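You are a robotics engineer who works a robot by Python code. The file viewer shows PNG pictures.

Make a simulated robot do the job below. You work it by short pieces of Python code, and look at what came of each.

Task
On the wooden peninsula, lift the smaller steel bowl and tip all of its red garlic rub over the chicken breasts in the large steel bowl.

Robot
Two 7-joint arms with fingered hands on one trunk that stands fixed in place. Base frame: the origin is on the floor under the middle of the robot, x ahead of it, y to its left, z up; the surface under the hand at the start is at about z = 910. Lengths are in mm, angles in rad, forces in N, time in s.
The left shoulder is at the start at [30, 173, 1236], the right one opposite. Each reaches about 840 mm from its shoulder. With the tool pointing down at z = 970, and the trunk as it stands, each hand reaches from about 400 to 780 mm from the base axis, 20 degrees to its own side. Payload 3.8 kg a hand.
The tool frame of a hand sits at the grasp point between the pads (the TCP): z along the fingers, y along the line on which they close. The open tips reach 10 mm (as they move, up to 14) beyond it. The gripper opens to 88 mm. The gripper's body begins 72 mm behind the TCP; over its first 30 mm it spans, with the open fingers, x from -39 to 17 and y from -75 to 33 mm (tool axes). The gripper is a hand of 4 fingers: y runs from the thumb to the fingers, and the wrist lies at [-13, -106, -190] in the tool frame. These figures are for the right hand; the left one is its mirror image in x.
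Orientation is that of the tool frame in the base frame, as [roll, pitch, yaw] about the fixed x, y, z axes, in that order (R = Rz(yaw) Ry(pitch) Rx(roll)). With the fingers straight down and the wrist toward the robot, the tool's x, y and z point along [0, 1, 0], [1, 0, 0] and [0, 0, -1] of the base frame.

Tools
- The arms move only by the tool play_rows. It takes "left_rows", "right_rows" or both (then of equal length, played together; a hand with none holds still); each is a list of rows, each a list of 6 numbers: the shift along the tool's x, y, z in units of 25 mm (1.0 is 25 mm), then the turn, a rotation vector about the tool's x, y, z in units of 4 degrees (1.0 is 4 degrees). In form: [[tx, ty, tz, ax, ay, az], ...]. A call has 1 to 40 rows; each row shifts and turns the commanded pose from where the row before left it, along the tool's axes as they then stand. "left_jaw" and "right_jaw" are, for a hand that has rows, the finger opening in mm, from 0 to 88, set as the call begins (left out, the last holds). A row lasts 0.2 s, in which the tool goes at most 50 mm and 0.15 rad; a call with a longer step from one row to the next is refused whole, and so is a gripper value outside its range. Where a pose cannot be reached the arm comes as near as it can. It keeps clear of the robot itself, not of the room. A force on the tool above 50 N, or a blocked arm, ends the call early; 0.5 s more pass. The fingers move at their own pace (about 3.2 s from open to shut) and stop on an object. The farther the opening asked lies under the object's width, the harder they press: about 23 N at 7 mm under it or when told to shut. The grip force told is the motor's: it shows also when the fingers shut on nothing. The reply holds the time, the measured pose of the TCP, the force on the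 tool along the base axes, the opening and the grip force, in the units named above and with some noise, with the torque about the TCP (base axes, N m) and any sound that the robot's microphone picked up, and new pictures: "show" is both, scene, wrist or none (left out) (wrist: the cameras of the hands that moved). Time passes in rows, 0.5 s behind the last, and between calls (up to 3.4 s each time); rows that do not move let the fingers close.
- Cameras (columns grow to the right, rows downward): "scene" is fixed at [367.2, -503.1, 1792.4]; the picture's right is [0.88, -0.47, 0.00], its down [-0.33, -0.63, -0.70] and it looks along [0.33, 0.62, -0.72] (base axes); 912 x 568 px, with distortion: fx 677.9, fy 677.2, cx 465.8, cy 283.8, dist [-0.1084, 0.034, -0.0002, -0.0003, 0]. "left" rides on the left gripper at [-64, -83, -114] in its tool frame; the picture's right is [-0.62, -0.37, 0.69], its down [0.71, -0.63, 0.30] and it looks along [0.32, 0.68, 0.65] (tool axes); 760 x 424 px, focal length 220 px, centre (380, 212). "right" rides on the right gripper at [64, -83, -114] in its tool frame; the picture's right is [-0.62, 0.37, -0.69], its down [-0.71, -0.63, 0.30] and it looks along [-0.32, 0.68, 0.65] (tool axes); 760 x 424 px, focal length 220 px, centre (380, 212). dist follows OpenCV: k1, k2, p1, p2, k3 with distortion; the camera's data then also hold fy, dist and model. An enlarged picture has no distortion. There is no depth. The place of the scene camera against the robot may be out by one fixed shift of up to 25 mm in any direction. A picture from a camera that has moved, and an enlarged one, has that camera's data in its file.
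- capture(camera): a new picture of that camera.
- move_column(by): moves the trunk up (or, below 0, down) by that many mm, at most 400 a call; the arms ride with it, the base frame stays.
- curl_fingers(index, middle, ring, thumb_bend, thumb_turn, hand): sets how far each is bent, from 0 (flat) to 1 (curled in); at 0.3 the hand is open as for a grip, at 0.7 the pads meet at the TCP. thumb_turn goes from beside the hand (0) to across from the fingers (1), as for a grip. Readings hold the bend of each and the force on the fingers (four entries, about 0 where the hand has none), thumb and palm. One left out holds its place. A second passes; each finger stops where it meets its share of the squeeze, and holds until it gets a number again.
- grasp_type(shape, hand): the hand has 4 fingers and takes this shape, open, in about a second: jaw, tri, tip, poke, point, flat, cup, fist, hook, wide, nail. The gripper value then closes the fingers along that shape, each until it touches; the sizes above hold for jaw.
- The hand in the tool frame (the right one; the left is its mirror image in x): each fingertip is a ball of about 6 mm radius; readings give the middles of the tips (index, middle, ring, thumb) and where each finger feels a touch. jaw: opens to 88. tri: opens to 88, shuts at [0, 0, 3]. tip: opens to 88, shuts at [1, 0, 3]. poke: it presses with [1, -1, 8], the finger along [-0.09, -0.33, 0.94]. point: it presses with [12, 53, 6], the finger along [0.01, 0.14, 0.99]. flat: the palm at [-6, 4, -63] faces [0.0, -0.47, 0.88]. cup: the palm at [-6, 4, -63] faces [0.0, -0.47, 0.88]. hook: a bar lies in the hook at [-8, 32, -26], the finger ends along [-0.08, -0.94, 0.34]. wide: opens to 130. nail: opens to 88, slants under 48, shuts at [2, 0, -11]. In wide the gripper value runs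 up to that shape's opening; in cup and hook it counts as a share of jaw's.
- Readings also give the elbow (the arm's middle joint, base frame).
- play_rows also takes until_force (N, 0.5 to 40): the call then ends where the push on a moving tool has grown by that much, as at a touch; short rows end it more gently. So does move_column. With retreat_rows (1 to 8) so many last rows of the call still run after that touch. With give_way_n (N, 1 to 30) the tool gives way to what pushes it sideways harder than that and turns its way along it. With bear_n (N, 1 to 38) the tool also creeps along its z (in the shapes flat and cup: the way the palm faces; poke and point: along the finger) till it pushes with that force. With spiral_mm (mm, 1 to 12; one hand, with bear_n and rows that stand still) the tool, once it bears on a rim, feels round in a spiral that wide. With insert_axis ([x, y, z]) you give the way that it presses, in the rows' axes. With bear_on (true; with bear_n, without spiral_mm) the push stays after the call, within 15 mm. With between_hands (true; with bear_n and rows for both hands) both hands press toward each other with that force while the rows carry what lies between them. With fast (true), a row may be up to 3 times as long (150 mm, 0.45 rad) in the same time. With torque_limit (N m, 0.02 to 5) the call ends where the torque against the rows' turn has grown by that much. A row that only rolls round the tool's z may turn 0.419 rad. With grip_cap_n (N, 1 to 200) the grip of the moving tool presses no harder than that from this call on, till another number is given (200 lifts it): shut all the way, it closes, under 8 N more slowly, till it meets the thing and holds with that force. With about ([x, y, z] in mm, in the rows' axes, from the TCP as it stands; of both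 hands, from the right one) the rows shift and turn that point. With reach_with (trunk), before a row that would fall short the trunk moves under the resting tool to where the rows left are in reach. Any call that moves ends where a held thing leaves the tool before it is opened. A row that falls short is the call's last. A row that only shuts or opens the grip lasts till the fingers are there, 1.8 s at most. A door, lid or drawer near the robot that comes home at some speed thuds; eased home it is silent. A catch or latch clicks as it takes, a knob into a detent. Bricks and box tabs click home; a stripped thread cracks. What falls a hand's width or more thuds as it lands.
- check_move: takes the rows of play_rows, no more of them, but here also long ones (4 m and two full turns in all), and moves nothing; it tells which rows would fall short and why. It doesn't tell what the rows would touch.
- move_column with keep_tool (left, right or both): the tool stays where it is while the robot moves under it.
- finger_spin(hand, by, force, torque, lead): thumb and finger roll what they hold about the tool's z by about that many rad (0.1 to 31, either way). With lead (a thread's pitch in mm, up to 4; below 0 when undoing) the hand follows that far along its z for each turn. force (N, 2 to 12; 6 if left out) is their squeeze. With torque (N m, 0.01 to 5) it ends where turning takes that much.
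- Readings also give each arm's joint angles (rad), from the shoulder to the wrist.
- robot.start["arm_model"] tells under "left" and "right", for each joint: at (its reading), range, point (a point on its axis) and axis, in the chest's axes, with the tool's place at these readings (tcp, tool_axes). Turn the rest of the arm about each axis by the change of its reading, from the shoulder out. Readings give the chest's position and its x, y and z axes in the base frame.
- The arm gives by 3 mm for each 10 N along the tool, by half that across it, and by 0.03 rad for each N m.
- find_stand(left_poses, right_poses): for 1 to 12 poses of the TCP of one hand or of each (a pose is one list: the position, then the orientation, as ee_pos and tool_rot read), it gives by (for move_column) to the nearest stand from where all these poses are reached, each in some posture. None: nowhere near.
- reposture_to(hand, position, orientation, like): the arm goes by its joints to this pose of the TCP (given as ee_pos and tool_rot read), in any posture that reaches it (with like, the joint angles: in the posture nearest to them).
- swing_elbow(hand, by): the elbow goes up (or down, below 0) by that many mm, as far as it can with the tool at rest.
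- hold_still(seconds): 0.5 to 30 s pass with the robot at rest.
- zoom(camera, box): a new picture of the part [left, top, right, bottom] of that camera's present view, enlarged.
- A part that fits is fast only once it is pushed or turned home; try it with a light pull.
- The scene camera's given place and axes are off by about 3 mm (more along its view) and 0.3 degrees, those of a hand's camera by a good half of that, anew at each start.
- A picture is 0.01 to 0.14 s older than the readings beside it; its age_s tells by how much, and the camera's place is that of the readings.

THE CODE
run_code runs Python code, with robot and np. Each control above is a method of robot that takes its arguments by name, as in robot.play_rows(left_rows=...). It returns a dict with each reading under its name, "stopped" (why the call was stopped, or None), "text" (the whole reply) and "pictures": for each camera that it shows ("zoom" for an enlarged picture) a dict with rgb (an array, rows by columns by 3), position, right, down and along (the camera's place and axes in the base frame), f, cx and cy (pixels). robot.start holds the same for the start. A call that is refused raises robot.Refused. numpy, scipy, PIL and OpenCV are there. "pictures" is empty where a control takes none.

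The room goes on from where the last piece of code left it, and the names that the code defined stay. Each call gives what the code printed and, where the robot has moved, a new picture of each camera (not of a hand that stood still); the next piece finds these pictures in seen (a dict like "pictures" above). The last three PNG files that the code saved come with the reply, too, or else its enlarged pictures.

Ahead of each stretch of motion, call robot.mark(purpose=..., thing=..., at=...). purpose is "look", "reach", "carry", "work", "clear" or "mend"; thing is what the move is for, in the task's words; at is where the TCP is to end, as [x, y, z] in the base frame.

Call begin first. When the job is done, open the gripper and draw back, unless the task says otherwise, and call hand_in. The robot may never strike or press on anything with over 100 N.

Request:
begin()

```text
The code runs in /workdir/runs/start0.
time: 0.0
left_ee_pos: [491.8, 201.4, 1346.2]
left_tool_rot: [3.141, 0.0, 1.573]
left_ft_force: [0.8, 1.0, -1.6]
left_wrist_torque: [0.01, -0.01, 0.0]
left_finger_gap: 87.4
left_gripper_force: 0.1
left_shape: jaw
left_bend: [0.3, 0.3, 0.3, 0.3, 0.97]
left_finger forces: [0.0, 0.0, 0.1, 0.0, 0.0, 0.1]
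left_fingertips: [[-4.9, 48.9, 1.9], [9.2, 49.8, 2.8], [23.7, 49.5, 0.2], [-0.5, -50.2, 0.7]]
left_joint angles: [-0.166, 0.086, 0.012, 1.681, -0.539, 0.826, 0.319]
left_elbow: [92.0, 272.8, 1540.5]
right_ee_pos: [451.7, -291.7, 1303.1]
right_tool_rot: [3.141, -0.001, 1.571]
right_ft_force: [-1.3, -0.1, -0.4]
right_wrist_torque: [-0.01, 0.04, 0.02]
right_finger_gap: 87.7
right_gripper_force: 0.0
right_shape: jaw
right_bend: [0.3, 0.3, 0.3, 0.3, 0.97]
right_finger forces: [0.1, 0.0, 0.0, 0.0, 0.2, 0.0]
right_fingertips: [[5.0, 49.0, 2.1], [-8.9, 49.7, 2.6], [-22.5, 50.1, 0.4], [-0.8, -50.1, 1.2]]
right_joint angles: [0.042, -0.047, -0.065, 1.864, -0.351, 0.658, -0.021]
right_elbow: [51.8, -287.5, 1540.5]
trunk travel left (down, up): [-243.0, 347.0]
chest position: [-0.3, -1.0, 1236.1]
chest axes: [[1.0, 0.0, -0.0002], [0.0, 1.0, 0.0], [0.0002, 0.0, 1.0]]
at 0 s; pictures: scene, right, left
```

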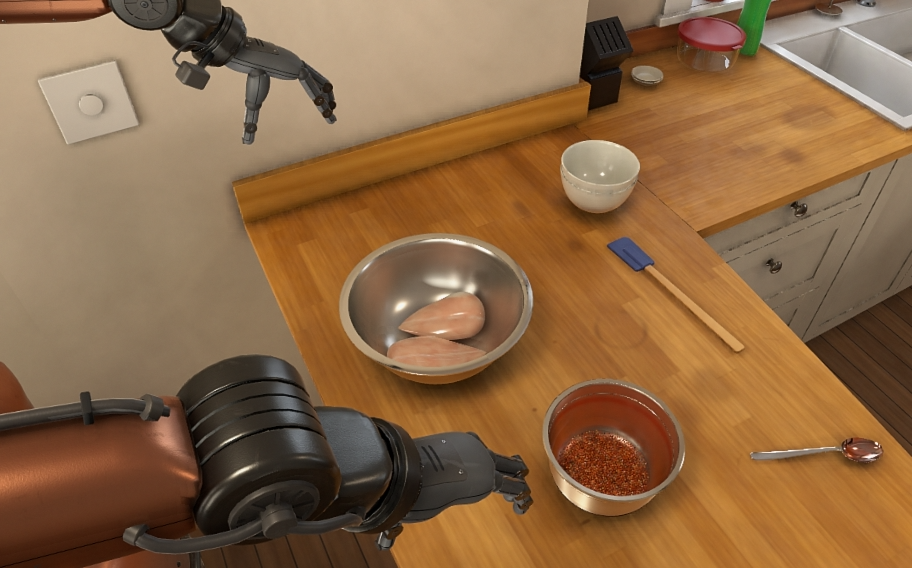

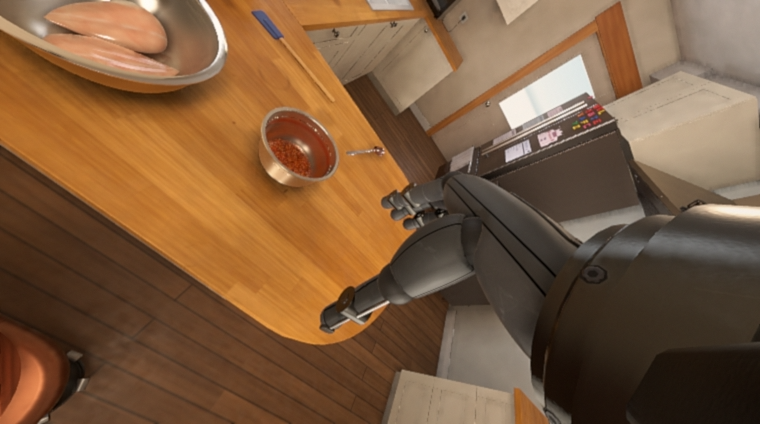

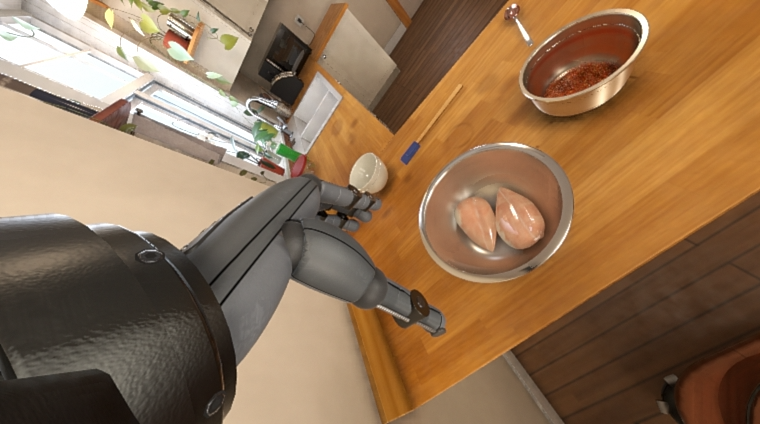

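```python
import json
from PIL import Image
s=robot.start
print([k for k in s])
for k,p in s['pictures'].items():
    print(k,{a:b for a,b in p.items() if a!='rgb'})
print(json.dumps(s['arm_model'],default=lambda o:o.tolist()))
z1=robot.zoom(camera='scene',box=[520,360,710,530])
z2=robot.zoom(camera='scene',box=[320,210,560,400])
for n,z in (('z1',z1),('z2',z2)):
    p=z['pictures']['zoom'];print({a:b for a,b in p.items() if a!='rgb'},p['rgb'].shape)
    Image.fromarray(p['rgb']).save(n+'.png')
```

```text
['stopped', 'text', 'time', 'left_ee_pos', 'left_tool_rot', 'left_ft_force', 'left_wrist_torque', 'left_finger_gap', 'left_gripper_force', 'left_shape', 'left_bend', 'left_finger forces', 'left_fingertips', 'left_joint angles', 'left_elbow', 'right_ee_pos', 'right_tool_rot', 'right_ft_force', 'right_wrist_torque', 'right_finger_gap', 'right_gripper_force', 'right_shape', 'right_bend', 'right_finger forces', 'right_fingertips', 'right_joint angles', 'right_elbow', 'trunk travel left (down, up)', 'chest position', 'chest axes', 'pictures', 'arm_model']
scene {'position': array([ 367.2, -503.1, 1792.4]), 'right': array([ 0.8845, -0.4666,  0.    ]), 'down': array([-0.3338, -0.6328, -0.6987]), 'along': array([ 0.326 ,  0.6179, -0.7155]), 'f': 677.9, 'cx': 465.8, 'cy': 283.8, 'fy': 677.2, 'dist': array([-0.1084,  0.034 , -0.0002, -0.0003,  0.    ]), 'model': 'radial', 'age_s': 0.03}
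right {'position': array([ 367.8, -226.6, 1417.5]), 'right': array([ 0.3685, -0.6194,  0.6932]), 'down': array([-0.6291, -0.7152, -0.3046]), 'along': array([ 0.6844, -0.3239, -0.6532]), 'f': 219.7, 'cx': 380.0, 'cy': 212.0, 'age_s': 0.051}
left {'position': array([ 409.6,  136.3, 1460. ]), 'right': array([-0.3678, -0.6208, -0.6924]), 'down': array([-0.6311,  0.7135, -0.3045]), 'along': array([ 0.6831,  0.325 , -0.6541]), 'f': 219.7, 'cx': 380.0, 'cy': 212.0, 'age_s': 0.044}
{"left": {"at": [-0.16668, 0.08465, 0.01274, 1.6804, -0.53948, 0.82589, 0.31957], "range": [[-2.25147, 2.25147], [-1.46608, 2.05949], [-2.56563, 2.56563], [0.03491, 2.56563], [-2.86234, 2.86234], [-2.00713, 2.00713], [-3.00197, 3.00197]], "point": [[29.8, 119.2, -148.3], [29.7, 173.5, 0.3], [37.8, 205.2, 91.3], [91.4, 272.4, 302.9], [190.1, 261.2, 324.5], [385.4, 214.5, 300.0], [427.6, 214.5, 244.1]], "axis": [[-0.0002, 0.3429, 0.9394], [0.166, 0.9264, -0.3381], [-0.0833, -0.3285, -0.9408], [0.1785, 0.9239, -0.3384], [-0.9654, 0.2309, 0.1211], [0.2508, 0.9494, 0.1891], [-0.602, 0.0, 0.7985]], "slides": [false, false, false, false, false, false, false], "tcp": [491.4, 201.9, 110.2], "tool_axes": [[-0.0001, 1.0, -0.0001], [1.0, 0.0001, 0.0002], [0.0002, -0.0001, -1.0]]}, "right": {"at": [0.04154, -0.04625, -0.06528, 1.86349, -0.35151, 0.65747, -0.02077], "range": [[-2.25147, 2.25147], [-1.46608, 2.05949], [-2.56563, 2.56563], [0.03491, 2.56563], [-2.86234, 2.86234], [-2.00713, 2.00713], [-3.00197, 3.00197]], "point": [[29.8, -119.2, -148.3], [29.7, -173.4, 0.3], [25.3, -206.4, 91.1], [50.0, -287.4, 303.3], [150.5, -301.4, 310.1], [345.6, -304.0, 256.6], [387.8, -304.0, 200.7]], "axis": [[0.0002, 0.3429, -0.9394], [0.0415, 0.9386, 0.3426], [-0.0465, -0.3407, 0.939], [0.1066, 0.933, 0.3438], [0.9644, -0.0128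, -0.2642], [0.0167, 0.9998, 0.0126], [0.602, 0.0, -0.7985]], "slides": [false, false, false, false, false, false, false], "tcp": [451.6, -291.4, 66.8], "tool_axes": [[0.0001, 1.0, 0.0], [1.0, -0.0001, 0.0003], [0.0003, 0.0, -1.0]]}}
{'position': array([ 367.2, -503.1, 1792.4]), 'right': array([ 0.8845, -0.4666,  0.    ]), 'down': array([-0.3338, -0.6328, -0.6987]), 'along': array([ 0.326 ,  0.6179, -0.7155]), 'f': 2187.8, 'cx': -37.3, 'cy': -246.7, 'age_s': 0.03} (572, 912, 3)
{'position': array([ 367.2, -503.1, 1792.4]), 'right': array([ 0.8845, -0.4666,  0.    ]), 'down': array([-0.3338, -0.6328, -0.6987]), 'along': array([ 0.326 ,  0.6179, -0.7155]), 'f': 2022.1, 'cx': 533.8, 'cy': 221.6, 'age_s': 0.03} (572, 912, 3)
at 0 s; pictures: z1.png, z2.png
```

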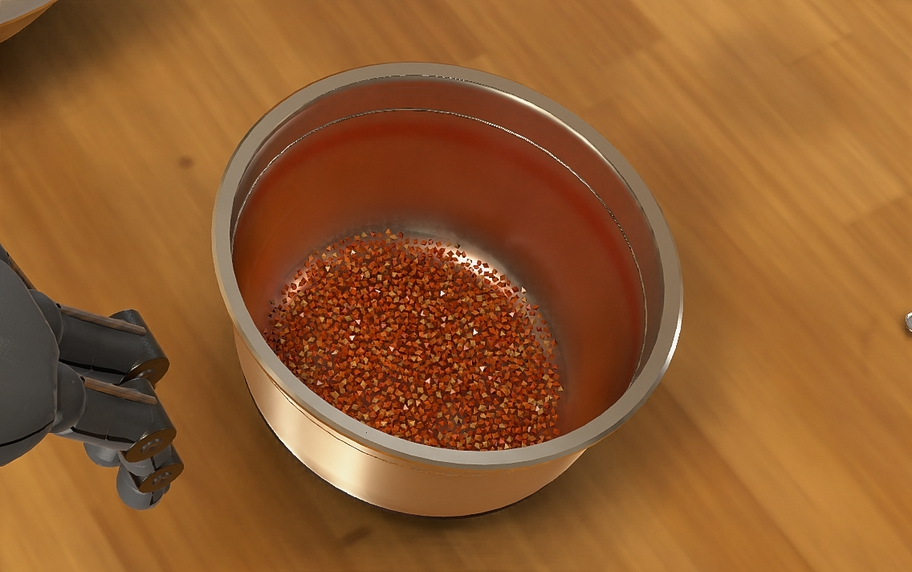

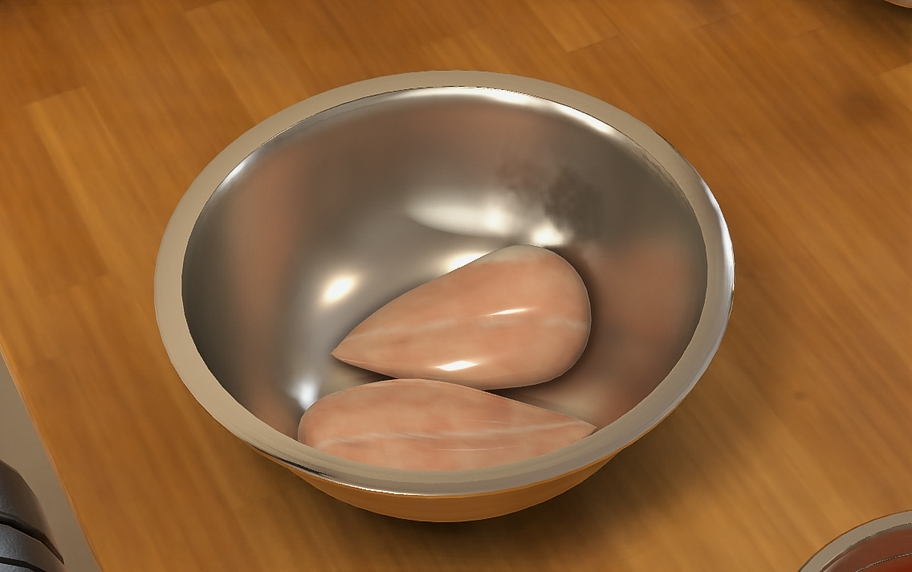

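```python
Z={'s_small':z1['pictures']['zoom'],'s_big':z2['pictures']['zoom']}
Z['r_small']=robot.zoom(camera='right',box=[240,95,360,200])['pictures']['zoom']
Z['l_small']=robot.zoom(camera='left',box=[505,0,665,125])['pictures']['zoom']
Z['l_big']=robot.zoom(camera='left',box=[405,130,590,295])['pictures']['zoom']
for n in ('r_small','l_small','l_big'):
    p=Z[n];print({a:b for a,b in p.items() if a!='rgb'},p['rgb'].shape)
    Image.fromarray(p['rgb']).save(n+'.png')
```

```text
{'position': array([ 367.8, -226.6, 1417.5]), 'right': array([ 0.3685, -0.6194,  0.6932]), 'down': array([-0.6291, -0.7152, -0.3046]), 'along': array([ 0.6844, -0.3239, -0.6532]), 'f': 887.0, 'cx': 703.0, 'cy': 472.5, 'age_s': 0.051} (424, 760, 3)
{'position': array([ 409.6,  136.3, 1460. ]), 'right': array([-0.3678, -0.6208, -0.6924]), 'down': array([-0.6311,  0.7135, -0.3045]), 'along': array([ 0.6831,  0.325 , -0.6541]), 'f': 745.1, 'cx': -315.4, 'cy': 719.1, 'age_s': 0.044} (424, 760, 3)
{'position': array([ 409.6,  136.3, 1460. ]), 'right': array([-0.3678, -0.6208, -0.6924]), 'down': array([-0.6311,  0.7135, -0.3045]), 'along': array([ 0.6831,  0.325 , -0.6541]), 'f': 564.5, 'cx': 78.1, 'cy': 210.7, 'age_s': 0.044} (424, 760, 3)
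at 0 s; pictures: r_small.png, l_small.png, l_big.png
```

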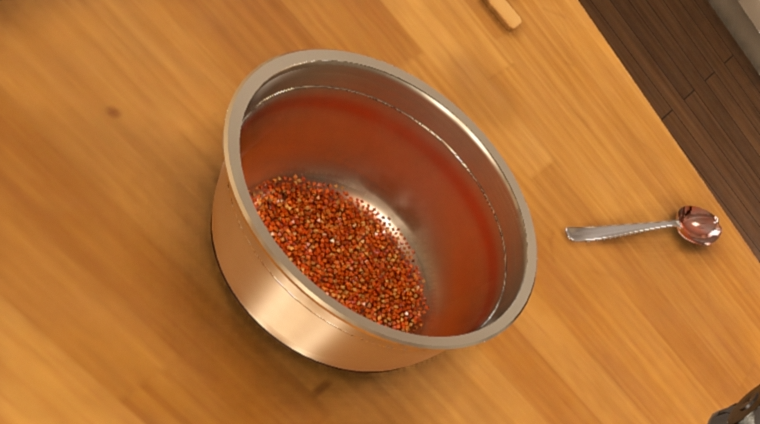

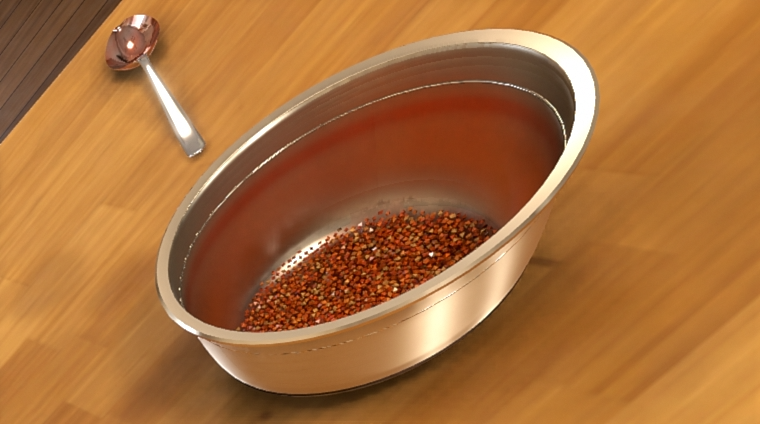

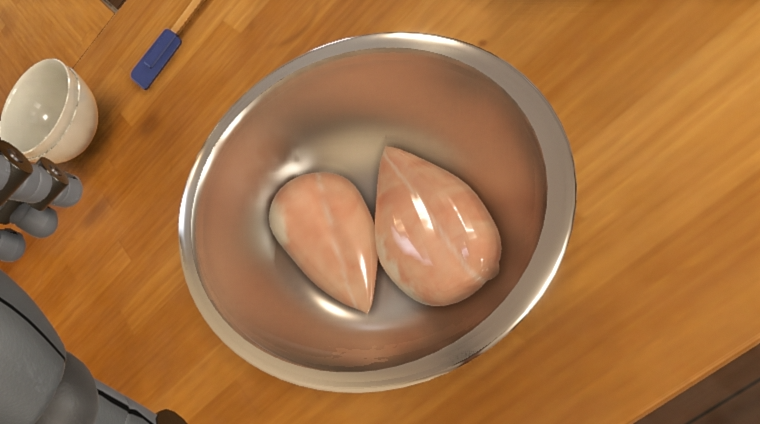

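```python
import cv2
from scipy.optimize import least_squares
from scipy.spatial.transform import Rotation as Rot
def proj(p,P,sh=np.zeros(3)):
    d=np.atleast_2d(P)-(p['position']+sh)
    x=d@p['right'];y=d@p['down'];z=d@p['along']
    x=x/z;y=y/z
    if 'dist' in p:
        k1,k2,p1,p2,k3=p['dist'];r2=x*x+y*y;k=1+k1*r2+k2*r2*r2
        x,y=x*k+2*p1*x*y+p2*(r2+2*x*x),y*k+p1*(r2+2*y*y)+2*p2*x*y
    return np.c_[p['cx']+p['f']*x,p['cy']+p.get('fy',p['f'])*y]
def ray(p,uv):
    uv=np.atleast_2d(np.array(uv,float))
    x=(uv[:,0]-p['cx'])/p['f'];y=(uv[:,1]-p['cy'])/p.get('fy',p['f'])
    if 'dist' in p:
        u=cv2.undistortPoints(np.c_[x,y][:,None,:],np.eye(3),p['dist'])[:,0];x,y=u.T
    return x[:,None]*p['right']+y[:,None]*p['down']+p['along']
def onz(p,uv,z,sh=np.zeros(3)):
    d=ray(p,uv);o=p['position']+sh
    return o+d*((z-o[2])/d[:,2])[:,None]
pts={'s_small':[(211,240),(222,180),(262,117),(330,76),(410,62),(480,70),(560,104),(630,163),(672,235),(683,300),(670,362),(635,412),(585,447),(480,469),(400,459),(320,424),(255,358),(222,298)],
'r_small':[(223,140),(232,98),(265,63),(320,49),(380,61),(440,93),(495,150),(528,210),(537,260),(525,305),(490,337),(445,349),(380,336),(310,296),(262,245),(233,187)],
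'l_small':[(156,275),(170,222),(215,163),(290,101),(380,54),(450,34),(510,29),(565,43),(595,80),(598,105),(585,155),(548,205),(480,262),(400,307),(320,335),(240,346),(190,332),(163,305)],
's_big':[(154,290),(170,218),(225,148),(310,96),(390,74),(460,70),(540,82),(630,117),(700,178),(730,240),(735,275),(720,350),(670,415),(600,461),(520,488),(430,496),(340,483),(260,448),(195,392),(163,338)],
'l_big':[(179,230),(192,170),(230,108),(300,56),(395,32),(470,43),(530,82),(565,135),(577,195),(560,268),(515,328),(450,372),(355,393),(290,383),(230,348),(190,290)]}
def res(v):
    sh=v[8:11];r=[]
    for k,uv in pts.items():
        c=v[0:4] if 'small' in k else v[4:8]
        P=onz(Z[k],uv,c[2],sh if k[0]=='s' else np.zeros(3))
        r+=list(np.hypot(P[:,0]-c[0],P[:,1]-c[1])-c[3])
    return np.r_[r,sh/15]
o=least_squares(res,[650,-250,1000,85,600,50,1010,135,0,0,0]);print(o.x.round(1),np.std(o.fun));print(o.fun.round(1))
SH=o.x[8:11]
def tri(obs):
    A=np.zeros((3,3));b=np.zeros(3)
    for p,uv,sh in obs:
        d=ray(p,uv)[0];d/=np.linalg.norm(d);M=np.eye(3)-np.outer(d,d);A+=M;b+=M@(p['position']+sh)
    X=np.linalg.solve(A,b)
    return X,[ (proj(p,X,sh)[0]-uv).round(1) for p,uv,sh in obs]
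z0=np.zeros(3)
print('knot',tri([(Z['s_small'],(185,161),SH),(Z['r_small'],(113,112),z0)]))
print('spoon end',tri([(Z['l_small'],(196,153),z0),(Z['r_small'],(567,234),z0),(s['pictures']['scene'],(751,456),SH)]))
print('chicken tip',tri([(Z['l_big'],(368,313),z0),(Z['s_big'],(332,353),SH)]))
print('chicken tip',tri([(Z['l_big'],(386,146),z0),(Z['s_big'],(596,428),SH)]))
```

```text
[ 749.2 -171.4 1014.6   92.7  649.9  150.9 1024.5  147.6   -7.     7.4
  -14. ] 0.7376262506955176
[ 0.6 -0.1  0.1 -0.3 -0.2  0.  -0.4 -0.4 -0.2 -0.1  0.  -0.2 -0.2 -0.2
  1.   2.1  0.6  0.7  0.4  0.1 -0.4 -0.3 -0.4  0.5 -1.1 -0.2  0.3 -0.2
 -0.7  0.2 -0.3  0.3  0.2 -0.4  0.2  0.9  0.2  0.9  1.1  0.4 -0.  -0.6
 -1.2 -1.1 -0.  -0.1 -0.8 -1.2 -1.   1.   0.4  0.1 -0.2  0.3  0.4  1.3
  1.4  0.6 -1.1 -0.7 -0.3  0.   0.3  1.4  1.1  0.8  0.5 -0.2 -0.8 -2.
 -2.1 -0.9 -0.6 -1.3 -0.1 -0.5 -0.1  0.4 -0.5 -0.4  0.4  1.1  0.8  0.8
  0.6  0.6 -0.  -0.9 -0.5  0.5 -0.9]
knot (array([721.23111177, -33.73641242, 914.28400864]), [array([0.1, 1.2]), array([-0.1, -0.8])])
spoon end (array([ 959.16236554, -253.59944222,  915.09060632]), [array([2.3, 0.8]), array([ 0.1, -0.3]), array([ 0.8, -0.9])])
chicken tip (array([602.11445832, 204.75934616, 922.94671554]), [array([-0.9, -0.7]), array([-1.2,  1.2])])
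chicken tip (array([704.44689611,  85.56138658, 929.93391588]), [array([0.1, 0.1]), array([ 0.3, -0. ])])
at 0 s; pictures: none, as the robot has not moved
```

```python
Z['s_lh']=robot.zoom(camera='scene',box=[160,0,360,155])['pictures']['zoom']
Z['r_h']=robot.zoom(camera='right',box=[300,150,560,350])['pictures']['zoom']
Z['s_rh']=robot.zoom(camera='scene',box=[350,410,560,568])['pictures']['zoom']
for n in ('s_lh','r_h','s_rh'):
    Image.fromarray(Z[n]['rgb']).save(n+'.png')
```

```text
at 0 s; pictures: s_lh.png, r_h.png, s_rh.png
```

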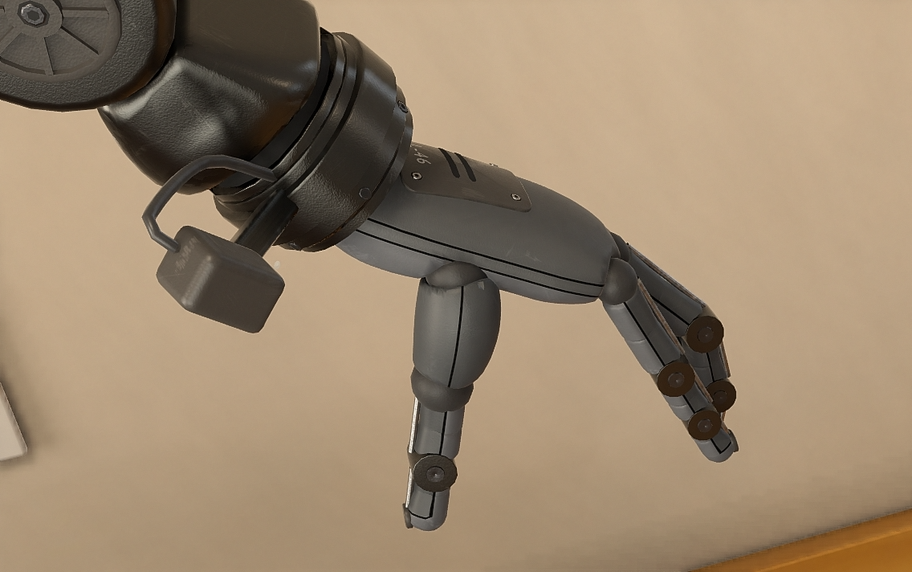

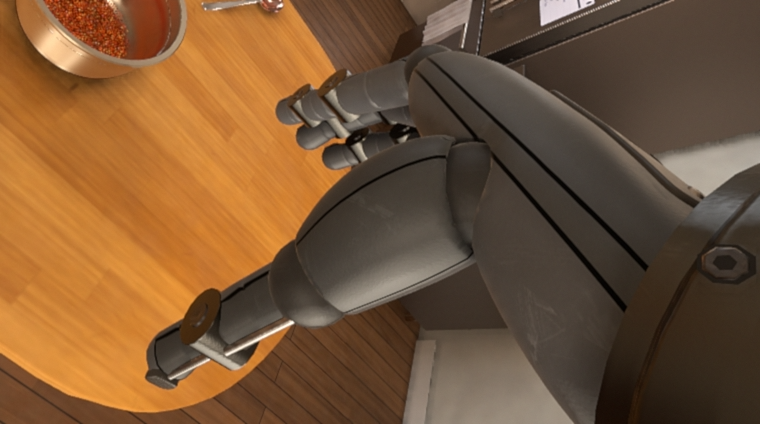

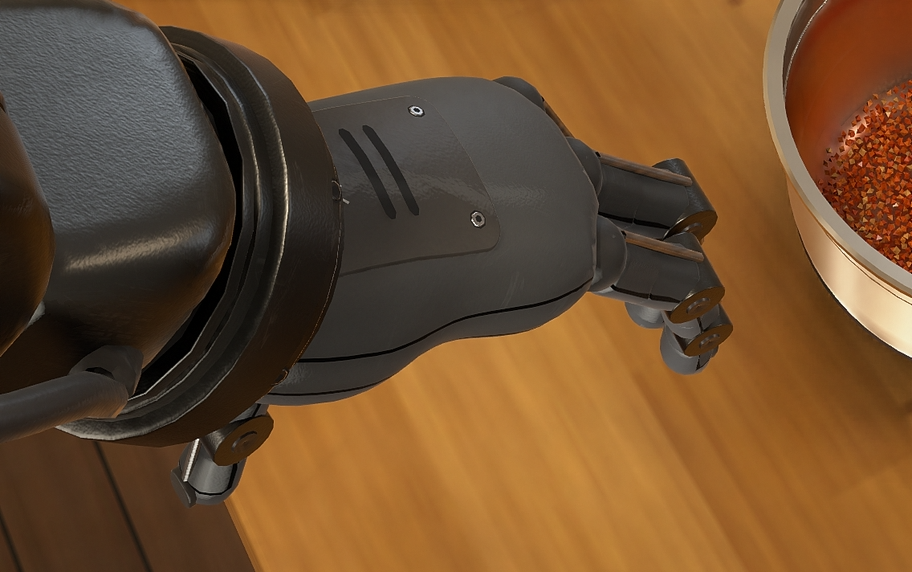

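```python
def RR(rpy): return Rot.from_euler('xyz',rpy).as_matrix()
def totool(p,pos,rpy,sh=z0,mirror=False):
    R=RR(rpy);q=dict(p);M=np.diag([-1,1,1]) if mirror else np.eye(3)
    q['position']=M@R.T@(p['position']+sh-np.array(pos))
    for k in('right','down','along'):q[k]=M@R.T@p[k]
    return q
a=totool(Z['s_lh'],s['left_ee_pos'],s['left_tool_rot'],SH,True)
b=totool(Z['r_h'],s['right_ee_pos'],s['right_tool_rot'])
for n,u,v in [('itip',(718,447),(288,111)),('iDIP',(704,425),(300,93)),('iPIP',(675,379),(334,82)),('iMCP',(620,280),(432,72)),('ttip',(428,513),(166,356)),('tIP',(435,473),(201,316)),('tMCP',(442,388),(308,283)),('tCMC',(457,290),(480,195))]:
    X,e=tri([(a,u,z0),(b,v,z0)]);print(n,X.round(1),e)
print(proj(a,np.array(s['right_fingertips'])),proj(b,np.array(s['right_fingertips'])))
def circ(c,r,z,n=120):
    t=np.linspace(0,2*np.pi,n);return np.c_[c[0]+r*np.cos(t),c[1]+r*np.sin(t),np.full(n,z)]
CS=o.x[0:2];CB=o.x[4:6]
def fitring(d):
    def f(v):
        r=[]
        for k,uv in d.items():
            P=onz(Z[k],uv,v[1],SH if k[0]=='s' else z0);r+=list(np.hypot(*(P[:,:2]-CS).T)-v[0])
        return r
    q=least_squares(f,[80,980]);return q.x.round(1),np.round(q.fun,1)
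print('inner rim',fitring({'s_small':[(231,240),(410,75),(665,300),(480,451),(300,383)],'l_small':[(575,100),(240,330),(168,275),(490,42)]}))
print('step',fitring({'s_small':[(410,109),(300,140),(560,163),(640,275),(645,340),(240,215)],'l_small':[(480,81),(562,125),(300,138),(185,262)]}))
print('base',fitring({'s_small':[(450,517),(350,496),(280,443),(530,494)],'r_small':[(360,372),(280,341),(222,274)],'l_small':[(300,395),(400,375),(490,314)]}))
```

```text
itip [ 6.8 51.5  1.7] [array([ 0.1, -0.2]), array([-0.3,  0.1])]
iDIP [ 13.7  46.3 -12.4] [array([ 0.3, -1.3]), array([-1.3,  0.4])]
iPIP [ 14.8  39.  -32.1] [array([ 0.2, -1.2]), array([-1.3,  0.3])]
iMCP [  9.3  28.4 -66.6] [array([0. , 0.3]), array([0.2, 0. ])]
ttip [  1.8 -47.5   1. ] [array([-2.2,  1.7]), array([ 2.5, -2.8])]
tIP [  8.8 -42.2 -17. ] [array([-0.1,  0.3]), array([ 0.3, -0.2])]
tMCP [  3.9 -32.5 -42.8] [array([ 0.3, -0.6]), array([-1.1,  0.5])]
tCMC [ 10.  -21.9 -79.9] [array([ -3. , -10.8]), array([-19.8,  -1.6])]
[[709.43049366 447.10352101]
 [697.77079888 428.44340674]
 [684.64349734 403.95318139]
 [415.93006188 513.42545453]] [[287.62928305 118.52213013]
 [307.91846809 142.32009421]
 [331.43912657 163.17011547]
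 [169.71063139 368.47766348]]
inner rim (array([  85.4, 1015. ]), array([-0.1, -0.1,  0.2,  0.2,  1.2, -0.9, -1.1,  0.6, -0. ]))
step (array([ 82.7, 994.1]), array([-0.2, -0.3, -1.2, -0.1,  0.4,  0.2,  0. , -0.3,  0.6,  1. ]))
base (array([ 74.4, 935.9]), array([-0.2,  0.3,  0.8, -0.2,  0.4, -0.3,  0.3, -0.6,  0.6, -1.1]))
at 0 s; pictures: none, as the robot has not moved
```

```python
from scipy.spatial.transform import Slerp
rad=np.radians
def Rz(a): return Rot.from_euler('z',a,degrees=True).as_matrix()
def Ry(a): return Rot.from_euler('y',a,degrees=True).as_matrix()
def Rv(ax,a): ax=np.array(ax,float);return Rot.from_rotvec(ax/np.linalg.norm(ax)*rad(a)).as_matrix()
Rdown=np.array([[0,1,0],[1,0,0],[0,0,-1.]])
def rpy(R): return Rot.from_matrix(R).as_euler('xyz')
def rows_from(p0,R0,poses):
    rows=[]
    for p,R in poses:
        rows.append(list(R0.T@(p-p0)/25)+list(np.degrees(Rot.from_matrix(R0.T@R).as_rotvec())/4));p0,R0=p,R
    return [[float(x) for x in r] for r in rows]
def mj(t): t=np.clip(t,0,1);return t**3*(10-15*t+6*t*t)
def ss(t): t=np.clip(t,0,1);return t*t*(3-2*t)
AM=s['arm_model']['right']
def fk(q,chest=np.array([0,0,1236.])):
    R=np.eye(3);t=np.zeros(3);P=[]
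    for i in range(7):
        ax=np.array(AM['axis'][i]);pt=np.array(AM['point'][i]);P.append(R@pt+t+chest)
        Ri=Rot.from_rotvec(ax*(q[i]-AM['at'][i])).as_matrix()
        t=R@(pt-Ri@pt)+t;R=R@Ri
    return R@np.array(AM['tcp'])+t+chest,R@np.array(AM['tool_axes']).T,np.array(P)
lo,hi=np.array(AM['range']).T
def ik(p,R,q0):
    def f(q):
        a,B,_=fk(q);return np.r_[(a-p),200*Rot.from_matrix(B@R.T).as_rotvec(),2*(q-q0)]
    r=least_squares(f,np.clip(q0,lo+1e-3,hi-1e-3),bounds=(lo,hi));return r.x,np.linalg.norm(r.fun[:6])
# bowl frame: origin rim centre, x from grip to centre, z up
PITCH=21;DEPTH=33;GAM=25
Rbt=Ry(-PITCH)@Rdown; pbt=np.array([-82.,0,-DEPTH])
print(Rbt[:,2])
C0=np.array([CS[0],CS[1],1014.6])
pg=C0+Rz(GAM)@pbt;Rg=Rz(GAM)@Rbt
q,e=ik(pg,Rg,np.array(AM['at']));print(pg,q.round(2),e,fk(q)[2][[3,5]].round())
for al,psi in((60,120),(60,135),(50,125),(45,135)):
    qq=q.copy();print(al,psi);poses=[]
    for th,fr,lip in[(0,0,None),(15,.5,[670,30,1130]),(45,.9,[660,100,1100]),(75,1,[660,110,1060]),(100,1,[660,120,1045]),(120,1,[655,130,1040]),(140,1,[655,140,1040])]:
        ps=GAM+al+(psi-GAM-al)*fr
        Rb=Rz(ps)@Ry(th)@Rz(-al)
        c=C0+[0,0,130] if lip is None else np.array(lip)-Rb@Rz(al)@[92.7,0,0]
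        p=c+Rb@pbt;R=Rb@Rbt;poses.append((p,R))
        qq,e=ik(p,R,qq);print(' ',th,p.round(),qq.round(2),round(e,1),fk(qq)[2][[3,5]].round().tolist())
    p0=np.array(s['right_ee_pos']);R0=RR(s['right_tool_rot'])
    print(robot.check_move(right_rows=rows_from(p0,R0,[(pg-Rg[:,2]*80,Rg),(pg,Rg)]+poses))['text'])
```

```text
[ 0.35836795  0.         -0.93358043]
[ 674.8397612  -206.01933432  981.6       ] [ 0.41  1.06  0.2   1.37 -1.32 -0.28  0.44] 0.21044726829558458 [[ 306. -323. 1318.]
 [ 529. -288. 1121.]]
60 120
  0 [ 675. -206. 1112.] [ 0.17  0.78 -0.05  1.45 -1.72 -0.34  1.08] 0.1 [[277.0, -286.0, 1413.0], [529.0, -288.0, 1251.0]]
  15 [ 630. -120. 1133.] [-0.08  0.68 -0.14  1.61 -1.96 -0.3   1.09] 0.0 [[259.0, -239.0, 1456.0], [507.0, -204.0, 1292.0]]
  45 [ 649.  -37. 1171.] [-0.65  0.83 -0.61  1.5  -2.25 -0.24  1.24] 0.1 [[246.0, -110.0, 1470.0], [511.0, -71.0, 1336.0]]
  75 [ 632.   17. 1181.] [-0.93  0.94 -0.66  1.6  -1.65  0.22  0.44] 0.2 [[214.0, -35.0, 1465.0], [457.0, 43.0, 1308.0]]
  100 [ 603.   76. 1182.] [-1.13  1.17 -0.7   1.56 -1.66  0.56  0.41] 0.0 [[180.0, 45.0, 1423.0], [407.0, 140.0, 1251.0]]
  120 [ 574.  128. 1172.] [-1.23  1.4  -0.7   1.45 -1.59  0.83  0.26] 0.0 [[158.0, 95.0, 1366.0], [371.0, 204.0, 1184.0]]
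  140 [ 553.  175. 1151.] [-1.26  1.65 -0.7   1.25 -1.55  1.06  0.06] 0.0 [[150.0, 123.0, 1290.0], [352.0, 246.0, 1105.0]]
every row is in reach
right fingertips at the last pose, as now bent (base frame): [[591.0, 184.0, 1121.0], [594.0, 196.0, 1129.0], [594.0, 209.0, 1135.0], [515.0, 160.0, 1180.0]]
60 135
  0 [ 675. -206. 1112.] [ 0.17  0.78 -0.05  1.45 -1.72 -0.34  1.08] 0.1 [[277.0, -286.0, 1413.0], [529.0, -288.0, 1251.0]]
  15 [ 650. -124. 1133.] [-0.09  0.76 -0.22  1.43 -2.1  -0.51  1.17] 0.0 [[277.0, -232.0, 1437.0], [539.0, -223.0, 1292.0]]
  45 [ 681.  -36. 1171.] [-0.42  0.86 -0.39  1.28 -2.39 -0.43  1.1 ] 0.0 [[279.0, -147.0, 1443.0], [555.0, -101.0, 1336.0]]
  75 [ 657.   13. 1181.] [-0.67  0.84 -0.42  1.58 -2.55  0.12  0.96] 0.0 [[244.0, -98.0, 1467.0], [481.0, -7.0, 1308.0]]
  100 [ 616.   63. 1182.] [-0.97  1.   -0.57  1.74 -2.41  0.57  0.81] 0.0 [[207.0, -12.0, 1455.0], [410.0, 74.0, 1251.0]]
  120 [ 578.  107. 1172.] [-1.14  1.22 -0.61  1.76 -2.25  0.87  0.69] 0.0 [[178.0, 57.0, 1410.0], [361.0, 128.0, 1184.0]]
  140 [ 547.  147. 1151.] [-1.23  1.48 -0.63  1.65 -2.11  1.12  0.52] 0.0 [[158.0, 106.0, 1340.0], [335.0, 164.0, 1105.0]]
every row is in reach
right fingertips at the last pose, as now bent (base frame): [[582.0, 166.0, 1121.0], [582.0, 178.0, 1129.0], [578.0, 190.0, 1135.0], [515.0, 123.0, 1180.0]]
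50 125
  0 [ 675. -206. 1112.] [ 0.17  0.78 -0.05  1.45 -1.72 -0.34  1.08] 0.1 [[277.0, -286.0, 1413.0], [529.0, -288.0, 1251.0]]
  15 [ 634. -128. 1136.] [-0.12  0.73 -0.27  1.48 -2.14 -0.52  1.24] 0.0 [[269.0, -229.0, 1448.0], [529.0, -224.0, 1301.0]]
  45 [ 669.  -41. 1179.] [-0.54  0.89 -0.57  1.22 -2.51 -0.57  1.36] 0.0 [[272.0, -120.0, 1446.0], [557.0, -87.0, 1361.0]]
  75 [ 648.   17. 1192.] [-0.99  1.05 -0.92  1.42 -2.64 -0.26  1.42] 0.0 [[213.0, -8.0, 1447.0], [491.0, 34.0, 1341.0]]
  100 [ 613.   78. 1194.] [-1.35  1.5  -1.3   1.48 -2.63 -0.22  1.65] 0.0 [[134.0, 110.0, 1354.0], [424.0, 138.0, 1285.0]]
  120 [ 578.  130. 1182.] [-1.51  1.93 -1.54  1.42 -2.67 -0.36  1.89] 0.0 [[85.0, 146.0, 1230.0], [377.0, 208.0, 1214.0]]
  140 [ 552.  178. 1159.] [-1.57  2.06 -1.56  1.32 -2.86 -0.47  1.98] 34.6 [[66.0, 146.0, 1191.0], [347.0, 250.0, 1174.0]]
every row is in reach
right fingertips at the last pose, as now bent (base frame): [[587.0, 184.0, 1124.0], [592.0, 195.0, 1131.0], [592.0, 209.0, 1136.0], [517.0, 167.0, 1192.0]]
45 135
  0 [ 675. -206. 1112.] [ 0.17  0.78 -0.05  1.45 -1.72 -0.34  1.08] 0.1 [[277.0, -286.0, 1413.0], [529.0, -288.0, 1251.0]]
  15 [ 647. -133. 1137.] [-0.1   0.81 -0.31  1.29 -2.24 -0.73  1.29] 0.0 [[286.0, -227.0, 1428.0], [559.0, -241.0, 1304.0]]
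  45 [ 695.  -38. 1183.] [-0.39  1.04 -0.49  0.84 -2.58 -0.89  1.28] 0.0 [[308.0, -130.0, 1398.0], [605.0, -99.0, 1371.0]]
  75 [ 669.   19. 1197.] [-0.81  0.98 -0.72  1.29 -2.76 -0.37  1.22] 0.0 [[242.0, -50.0, 1448.0], [520.0, 14.0, 1356.0]]
  100 [ 623.   75. 1199.] [-1.27  1.3  -1.13  1.53 -2.7  -0.1   1.39] 0.0 [[155.0, 75.0, 1403.0], [434.0, 110.0, 1300.0]]
  120 [ 581.  122. 1187.] [-1.52  1.78 -1.4   1.57 -2.61 -0.13  1.6 ] 0.0 [[79.0, 145.0, 1275.0], [374.0, 175.0, 1227.0]]
  140 [ 547.  166. 1162.] [-1.64  2.06 -1.5   1.52 -2.86 -0.24  1.92] 23.3 [[44.0, 147.0, 1190.0], [335.0, 216.0, 1168.0]]
every row is in reach
right fingertips at the last pose, as now bent (base frame): [[581.0, 174.0, 1126.0], [584.0, 186.0, 1132.0], [583.0, 200.0, 1137.0], [515.0, 152.0, 1197.0]]
at 0 s; pictures: scene
```

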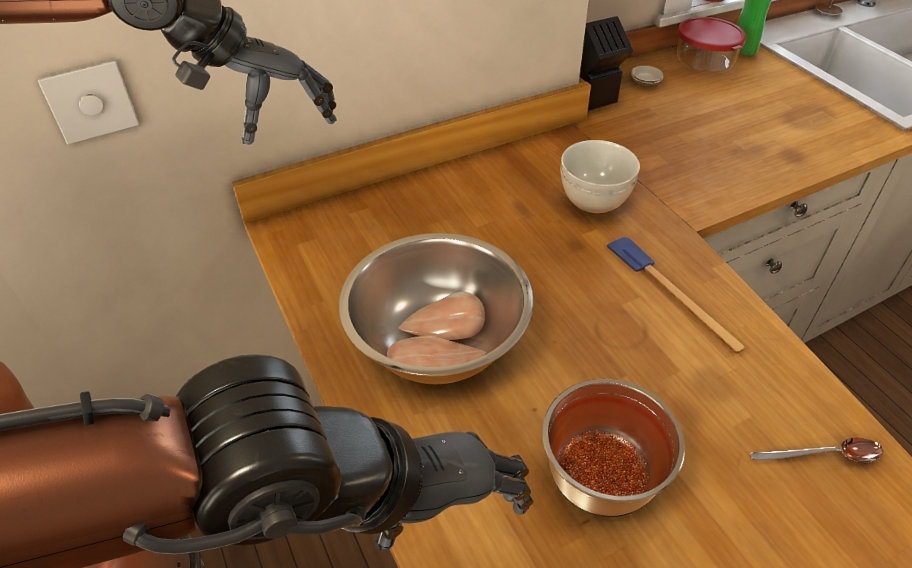

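```python
cur=[np.array(s['right_ee_pos']),RR(s['right_tool_rot'])]
def brief(r):
    print('stopped',r['stopped'],'t',r['time'])
    for k in('ee_pos','tool_rot','ft_force','wrist_torque','finger_gap','gripper_force','bend','finger forces','fingertips','joint angles','elbow'):print(' ',k,r['right_'+k])
    print('  err',(np.array(r['right_ee_pos'])-cur[0]).round(1),np.degrees(Rot.from_matrix(RR(r['right_tool_rot'])@cur[1].T).as_rotvec()).round(1),'chest',r['chest position'])
def play(poses,**kw):
    r=robot.play_rows(right_rows=rows_from(cur[0],cur[1],poses),**kw)
    if r['stopped']: cur[:]=[np.array(r['right_ee_pos']),RR(r['right_tool_rot'])];print(r['text'])
    else: cur[:]=poses[-1]
    brief(r);return r
def bez(P,t):
    P=[np.array(p,float) for p in P]
    while len(P)>1:P=[a*(1-t)+b*t for a,b in zip(P,P[1:])]
    return P[0]
def sl(A,B,t): return A@Rot.from_rotvec(Rot.from_matrix(A.T@B).as_rotvec()*t).as_matrix()
pre=pg-Rg[:,2]*70
N=13
poses=[(bez([cur[0],pre-Rg[:,2]*110,pre],ss(i/N)),sl(cur[1],Rg,ss(i/(N-1)))) for i in range(1,N+1)]
robot.mark(purpose='reach',thing='smaller steel bowl',at=[float(x) for x in pg])
r=play(poses,right_jaw=46,show='both')
```

```text
stopped None t 3.0
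  ee_pos [653.5, -217.3, 1045.9]
  tool_rot [2.775, -0.002, 2.008]
  ft_force [-0.4, -0.6, -0.1]
  wrist_torque [-0.02, 0.01, 0.0]
  finger_gap 45.6
  gripper_force 0.0
  bend [0.49, 0.49, 0.49, 0.5, 1.0]
  finger forces [0.0, 0.1, 0.1, 0.0, 0.1, 0.0]
  fingertips [[5.0, 29.2, 3.5], [-8.5, 29.1, 2.8], [-23.3, 29.9, -0.2], [0.2, -29.7, 2.1]]
  joint angles [0.698, 0.96, 0.656, 1.534, -0.237, -0.009, -0.866]
  elbow [258.7, -381.1, 1332.9]
  err [ 1.4 -0.7 -1.1] [0.1 0.  0. ] chest [-0.3, -1.1, 1236.1]
at 3 s; pictures: scene, right
```

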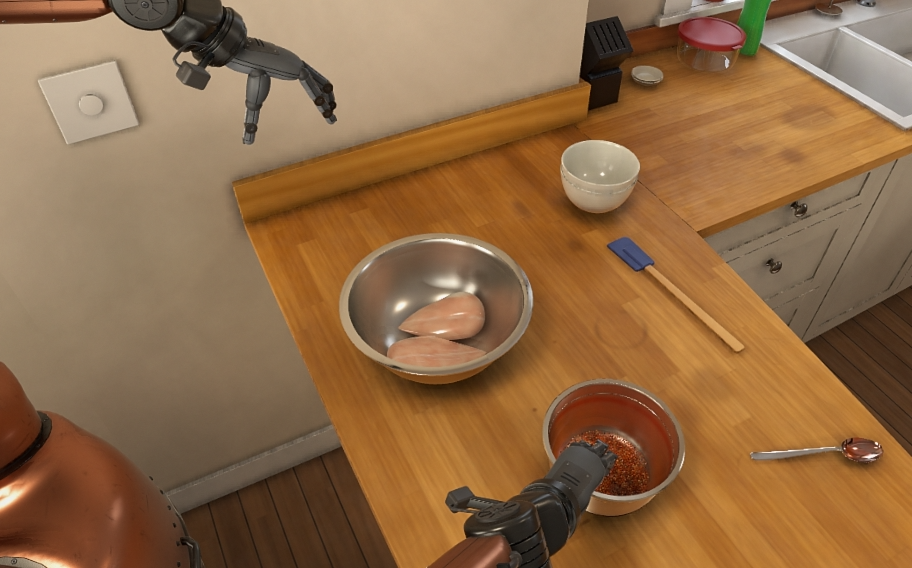

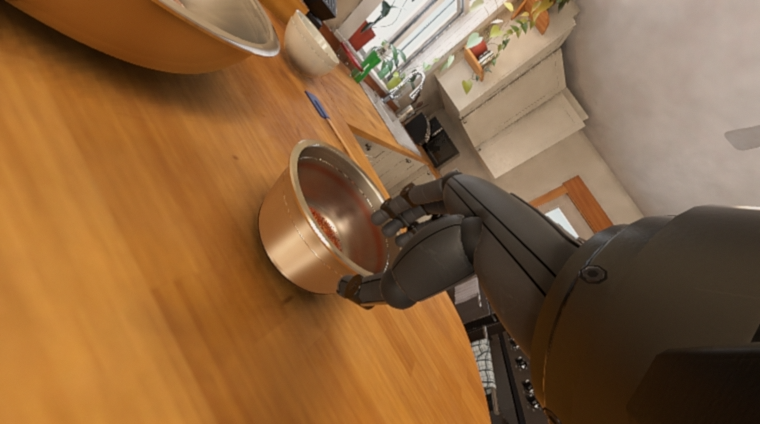

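```python
def overlay(p,curves,name,sh=z0):
    im=p['rgb'].copy()
    for c in curves:
        for u,v in proj(p,c,sh):
            if abs(u)<3000 and abs(v)<3000: cv2.circle(im,(int(round(u)),int(round(v))),1,(0,255,0),-1)
    Image.fromarray(im).save(name+'.png')
Z['r2']=robot.zoom(camera='right',box=[245,125,445,315])['pictures']['zoom']
Z['l2']=robot.zoom(camera='left',box=[510,0,760,140])['pictures']['zoom']
Z['r2b']=robot.zoom(camera='right',box=[0,0,300,130])['pictures']['zoom']
tips=np.array(r['right_ee_pos'])+np.array(r['right_fingertips'])@RR(r['right_tool_rot']).T
cv=[circ(CS,92.7,1014.6,60),circ(CS,74.4,935.9,60),tips]
overlay(Z['r2'],cv,'a');overlay(Z['l2'],cv,'b');overlay(Z['r2b'],[circ(CB,147.6,1024.5)],'c')
```

```text
at 3 s; pictures: a.png, b.png, c.png
```

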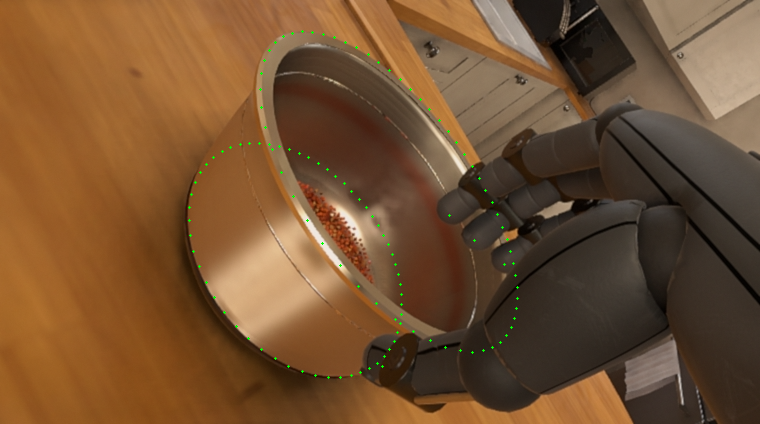

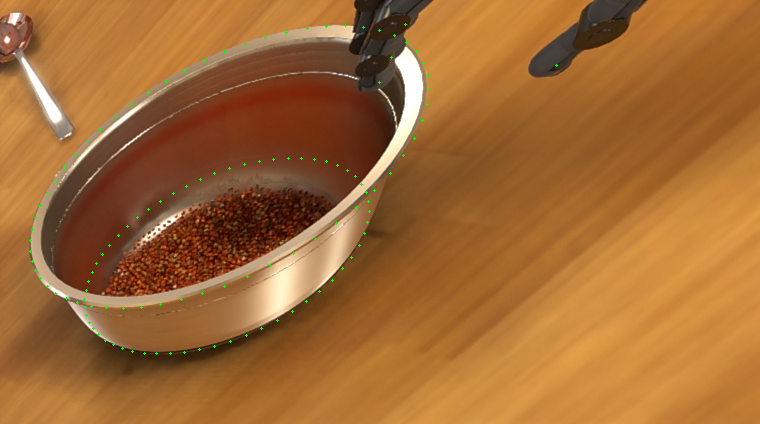

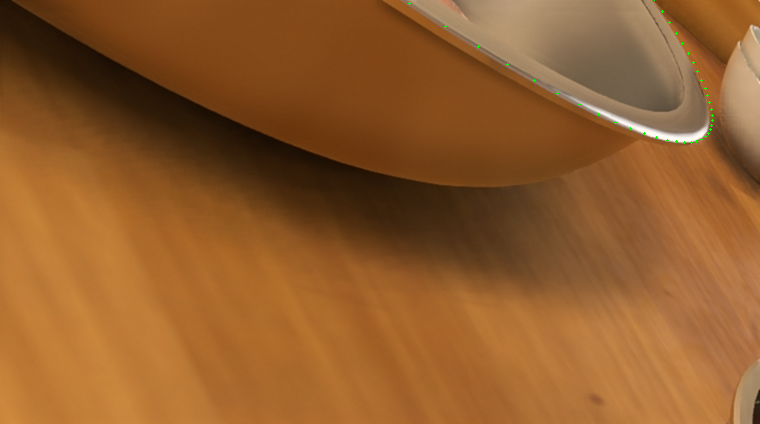

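```python
pg2=pg+Rg[:,0]*4-Rg[:,1]*0.5
p0=cur[0].copy()
r=play([(p0+(pg2-p0)*ss(i/6),Rg) for i in range(1,7)],right_jaw=32)
if not r['stopped'] and np.linalg.norm(r['right_ft_force'])<5 and max(r['right_finger forces'])<1.5:
    r=play([(pg2,Rg)]*4,right_jaw=0)
    print(r['text'])
Z['r3']=robot.zoom(camera='right',box=[245,90,485,330])['pictures']['zoom']
Z['l3']=robot.zoom(camera='left',box=[510,0,760,140])['pictures']['zoom']
cv=cv[:2];overlay(Z['r3'],cv,'a');overlay(Z['l3'],cv,'b')
```

```text
stopped None t 4.7
  ee_pos [673.6, -202.3, 981.9]
  tool_rot [2.775, -0.002, 2.008]
  ft_force [0.1, 0.3, -0.1]
  wrist_torque [0.01, 0.01, 0.0]
  finger_gap 32.1
  gripper_force 0.2
  bend [0.56, 0.56, 0.55, 0.55, 1.0]
  finger forces [0.0, 0.1, 0.0, 0.1, 0.0, 0.1]
  fingertips [[5.3, 21.2, 2.7], [-8.8, 21.6, 2.7], [-23.1, 22.3, 0.2], [-0.3, -23.2, 1.5]]
  joint angles [0.663, 1.157, 0.644, 1.388, -0.293, -0.037, -0.904]
  elbow [286.6, -372.7, 1274.3]
  err [0.9 0.3 0.5] [0.1 0.  0. ] chest [-0.2, -1.0, 1236.1]
stopped None t 7.6
  ee_pos [673.6, -202.2, 981.6]
  tool_rot [2.778, -0.001, 2.009]
  ft_force [-0.2, 0.5, -0.3]
  wrist_torque [-0.04, -0.01, 0.08]
  finger_gap 0.0
  gripper_force 23.0
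  bend [0.71, 0.7, 0.7, 0.71, 1.0]
  finger forces [12.8, 7.5, 3.0, 0.0, 21.8, 0.0]
  fingertips [[5.8, 4.9, 2.3], [-8.8, 5.2, 4.2], [-22.8, 7.3, -0.4], [0.4, -4.5, 2.3]]
  joint angles [0.663, 1.157, 0.644, 1.388, -0.293, -0.035, -0.906]
  elbow [286.6, -372.7, 1274.3]
  err [0.9 0.4 0.2] [-0.   0.2  0.1] chest [-0.1, -1.0, 1236.1]
time: 7.6
left_ee_pos: [492.3, 201.8, 1345.9]
left_tool_rot: [3.141, 0.0, 1.573]
left_ft_force: [0.0, 0.0, 0.0]
left_mean force: [0.04, -0.02, -0.14]
left_wrist_torque: [-0.01, 0.02, -0.01]
left_finger_gap: 87.4
left_gripper_force: 0.1
left_shape: jaw
left_bend: [0.3, 0.3, 0.3, 0.3, 0.97]
left_finger forces: [0.0, 0.0, 0.0, 0.0, 0.0, 0.0]
left_fingertips: [[-4.9, 48.9, 1.9], [9.2, 49.8, 2.8], [23.7, 49.5, 0.2], [-0.5, -50.2, 0.7]]
left_joint angles: [-0.166, 0.086, 0.012, 1.681, -0.539, 0.826, 0.319]
left_elbow: [92.0, 272.8, 1540.5]
right_ee_pos: [673.6, -202.2, 981.6]
right_tool_rot: [2.778, -0.001, 2.009]
right_ft_force: [-0.2, 0.5, -0.3]
right_mean force: [0.35, 0.54, 0.09]
right_wrist_torque: [-0.04, -0.01, 0.08]
right_finger_gap: 0.0
right_gripper_force: 23.0
right_shape: jaw
right_bend: [0.71, 0.7, 0.7, 0.71, 1.0]
right_finger forces: [12.8, 7.5, 3.0, 0.0, 21.8, 0.0]
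right_fingertips: [[5.8, 4.9, 2.3], [-8.8, 5.2, 4.2], [-22.8, 7.3, -0.4], [0.4, -4.5, 2.3]]
right_touch: [[5.3, 1.4, 1.5], [-10.1, 2.7, 3.5], [-22.7, 3.5, -1.2], [1.1, -0.6, 3.4]]
right_joint angles: [0.663, 1.157, 0.644, 1.388, -0.293, -0.035, -0.906]
right_elbow: [286.6, -372.7, 1274.3]
right joints allow a turn about the tool's z of: [2.443, -1.047]
trunk travel left (down, up): [-243.0, 347.0]
chest position: [-0.1, -1.0, 1236.1]
chest axes: [[1.0, 0.0, -0.0004], [0.0, 1.0, 0.0], [0.0004, 0.0, 1.0]]
at 8 s; pictures: scene, right, a.png, b.png
```

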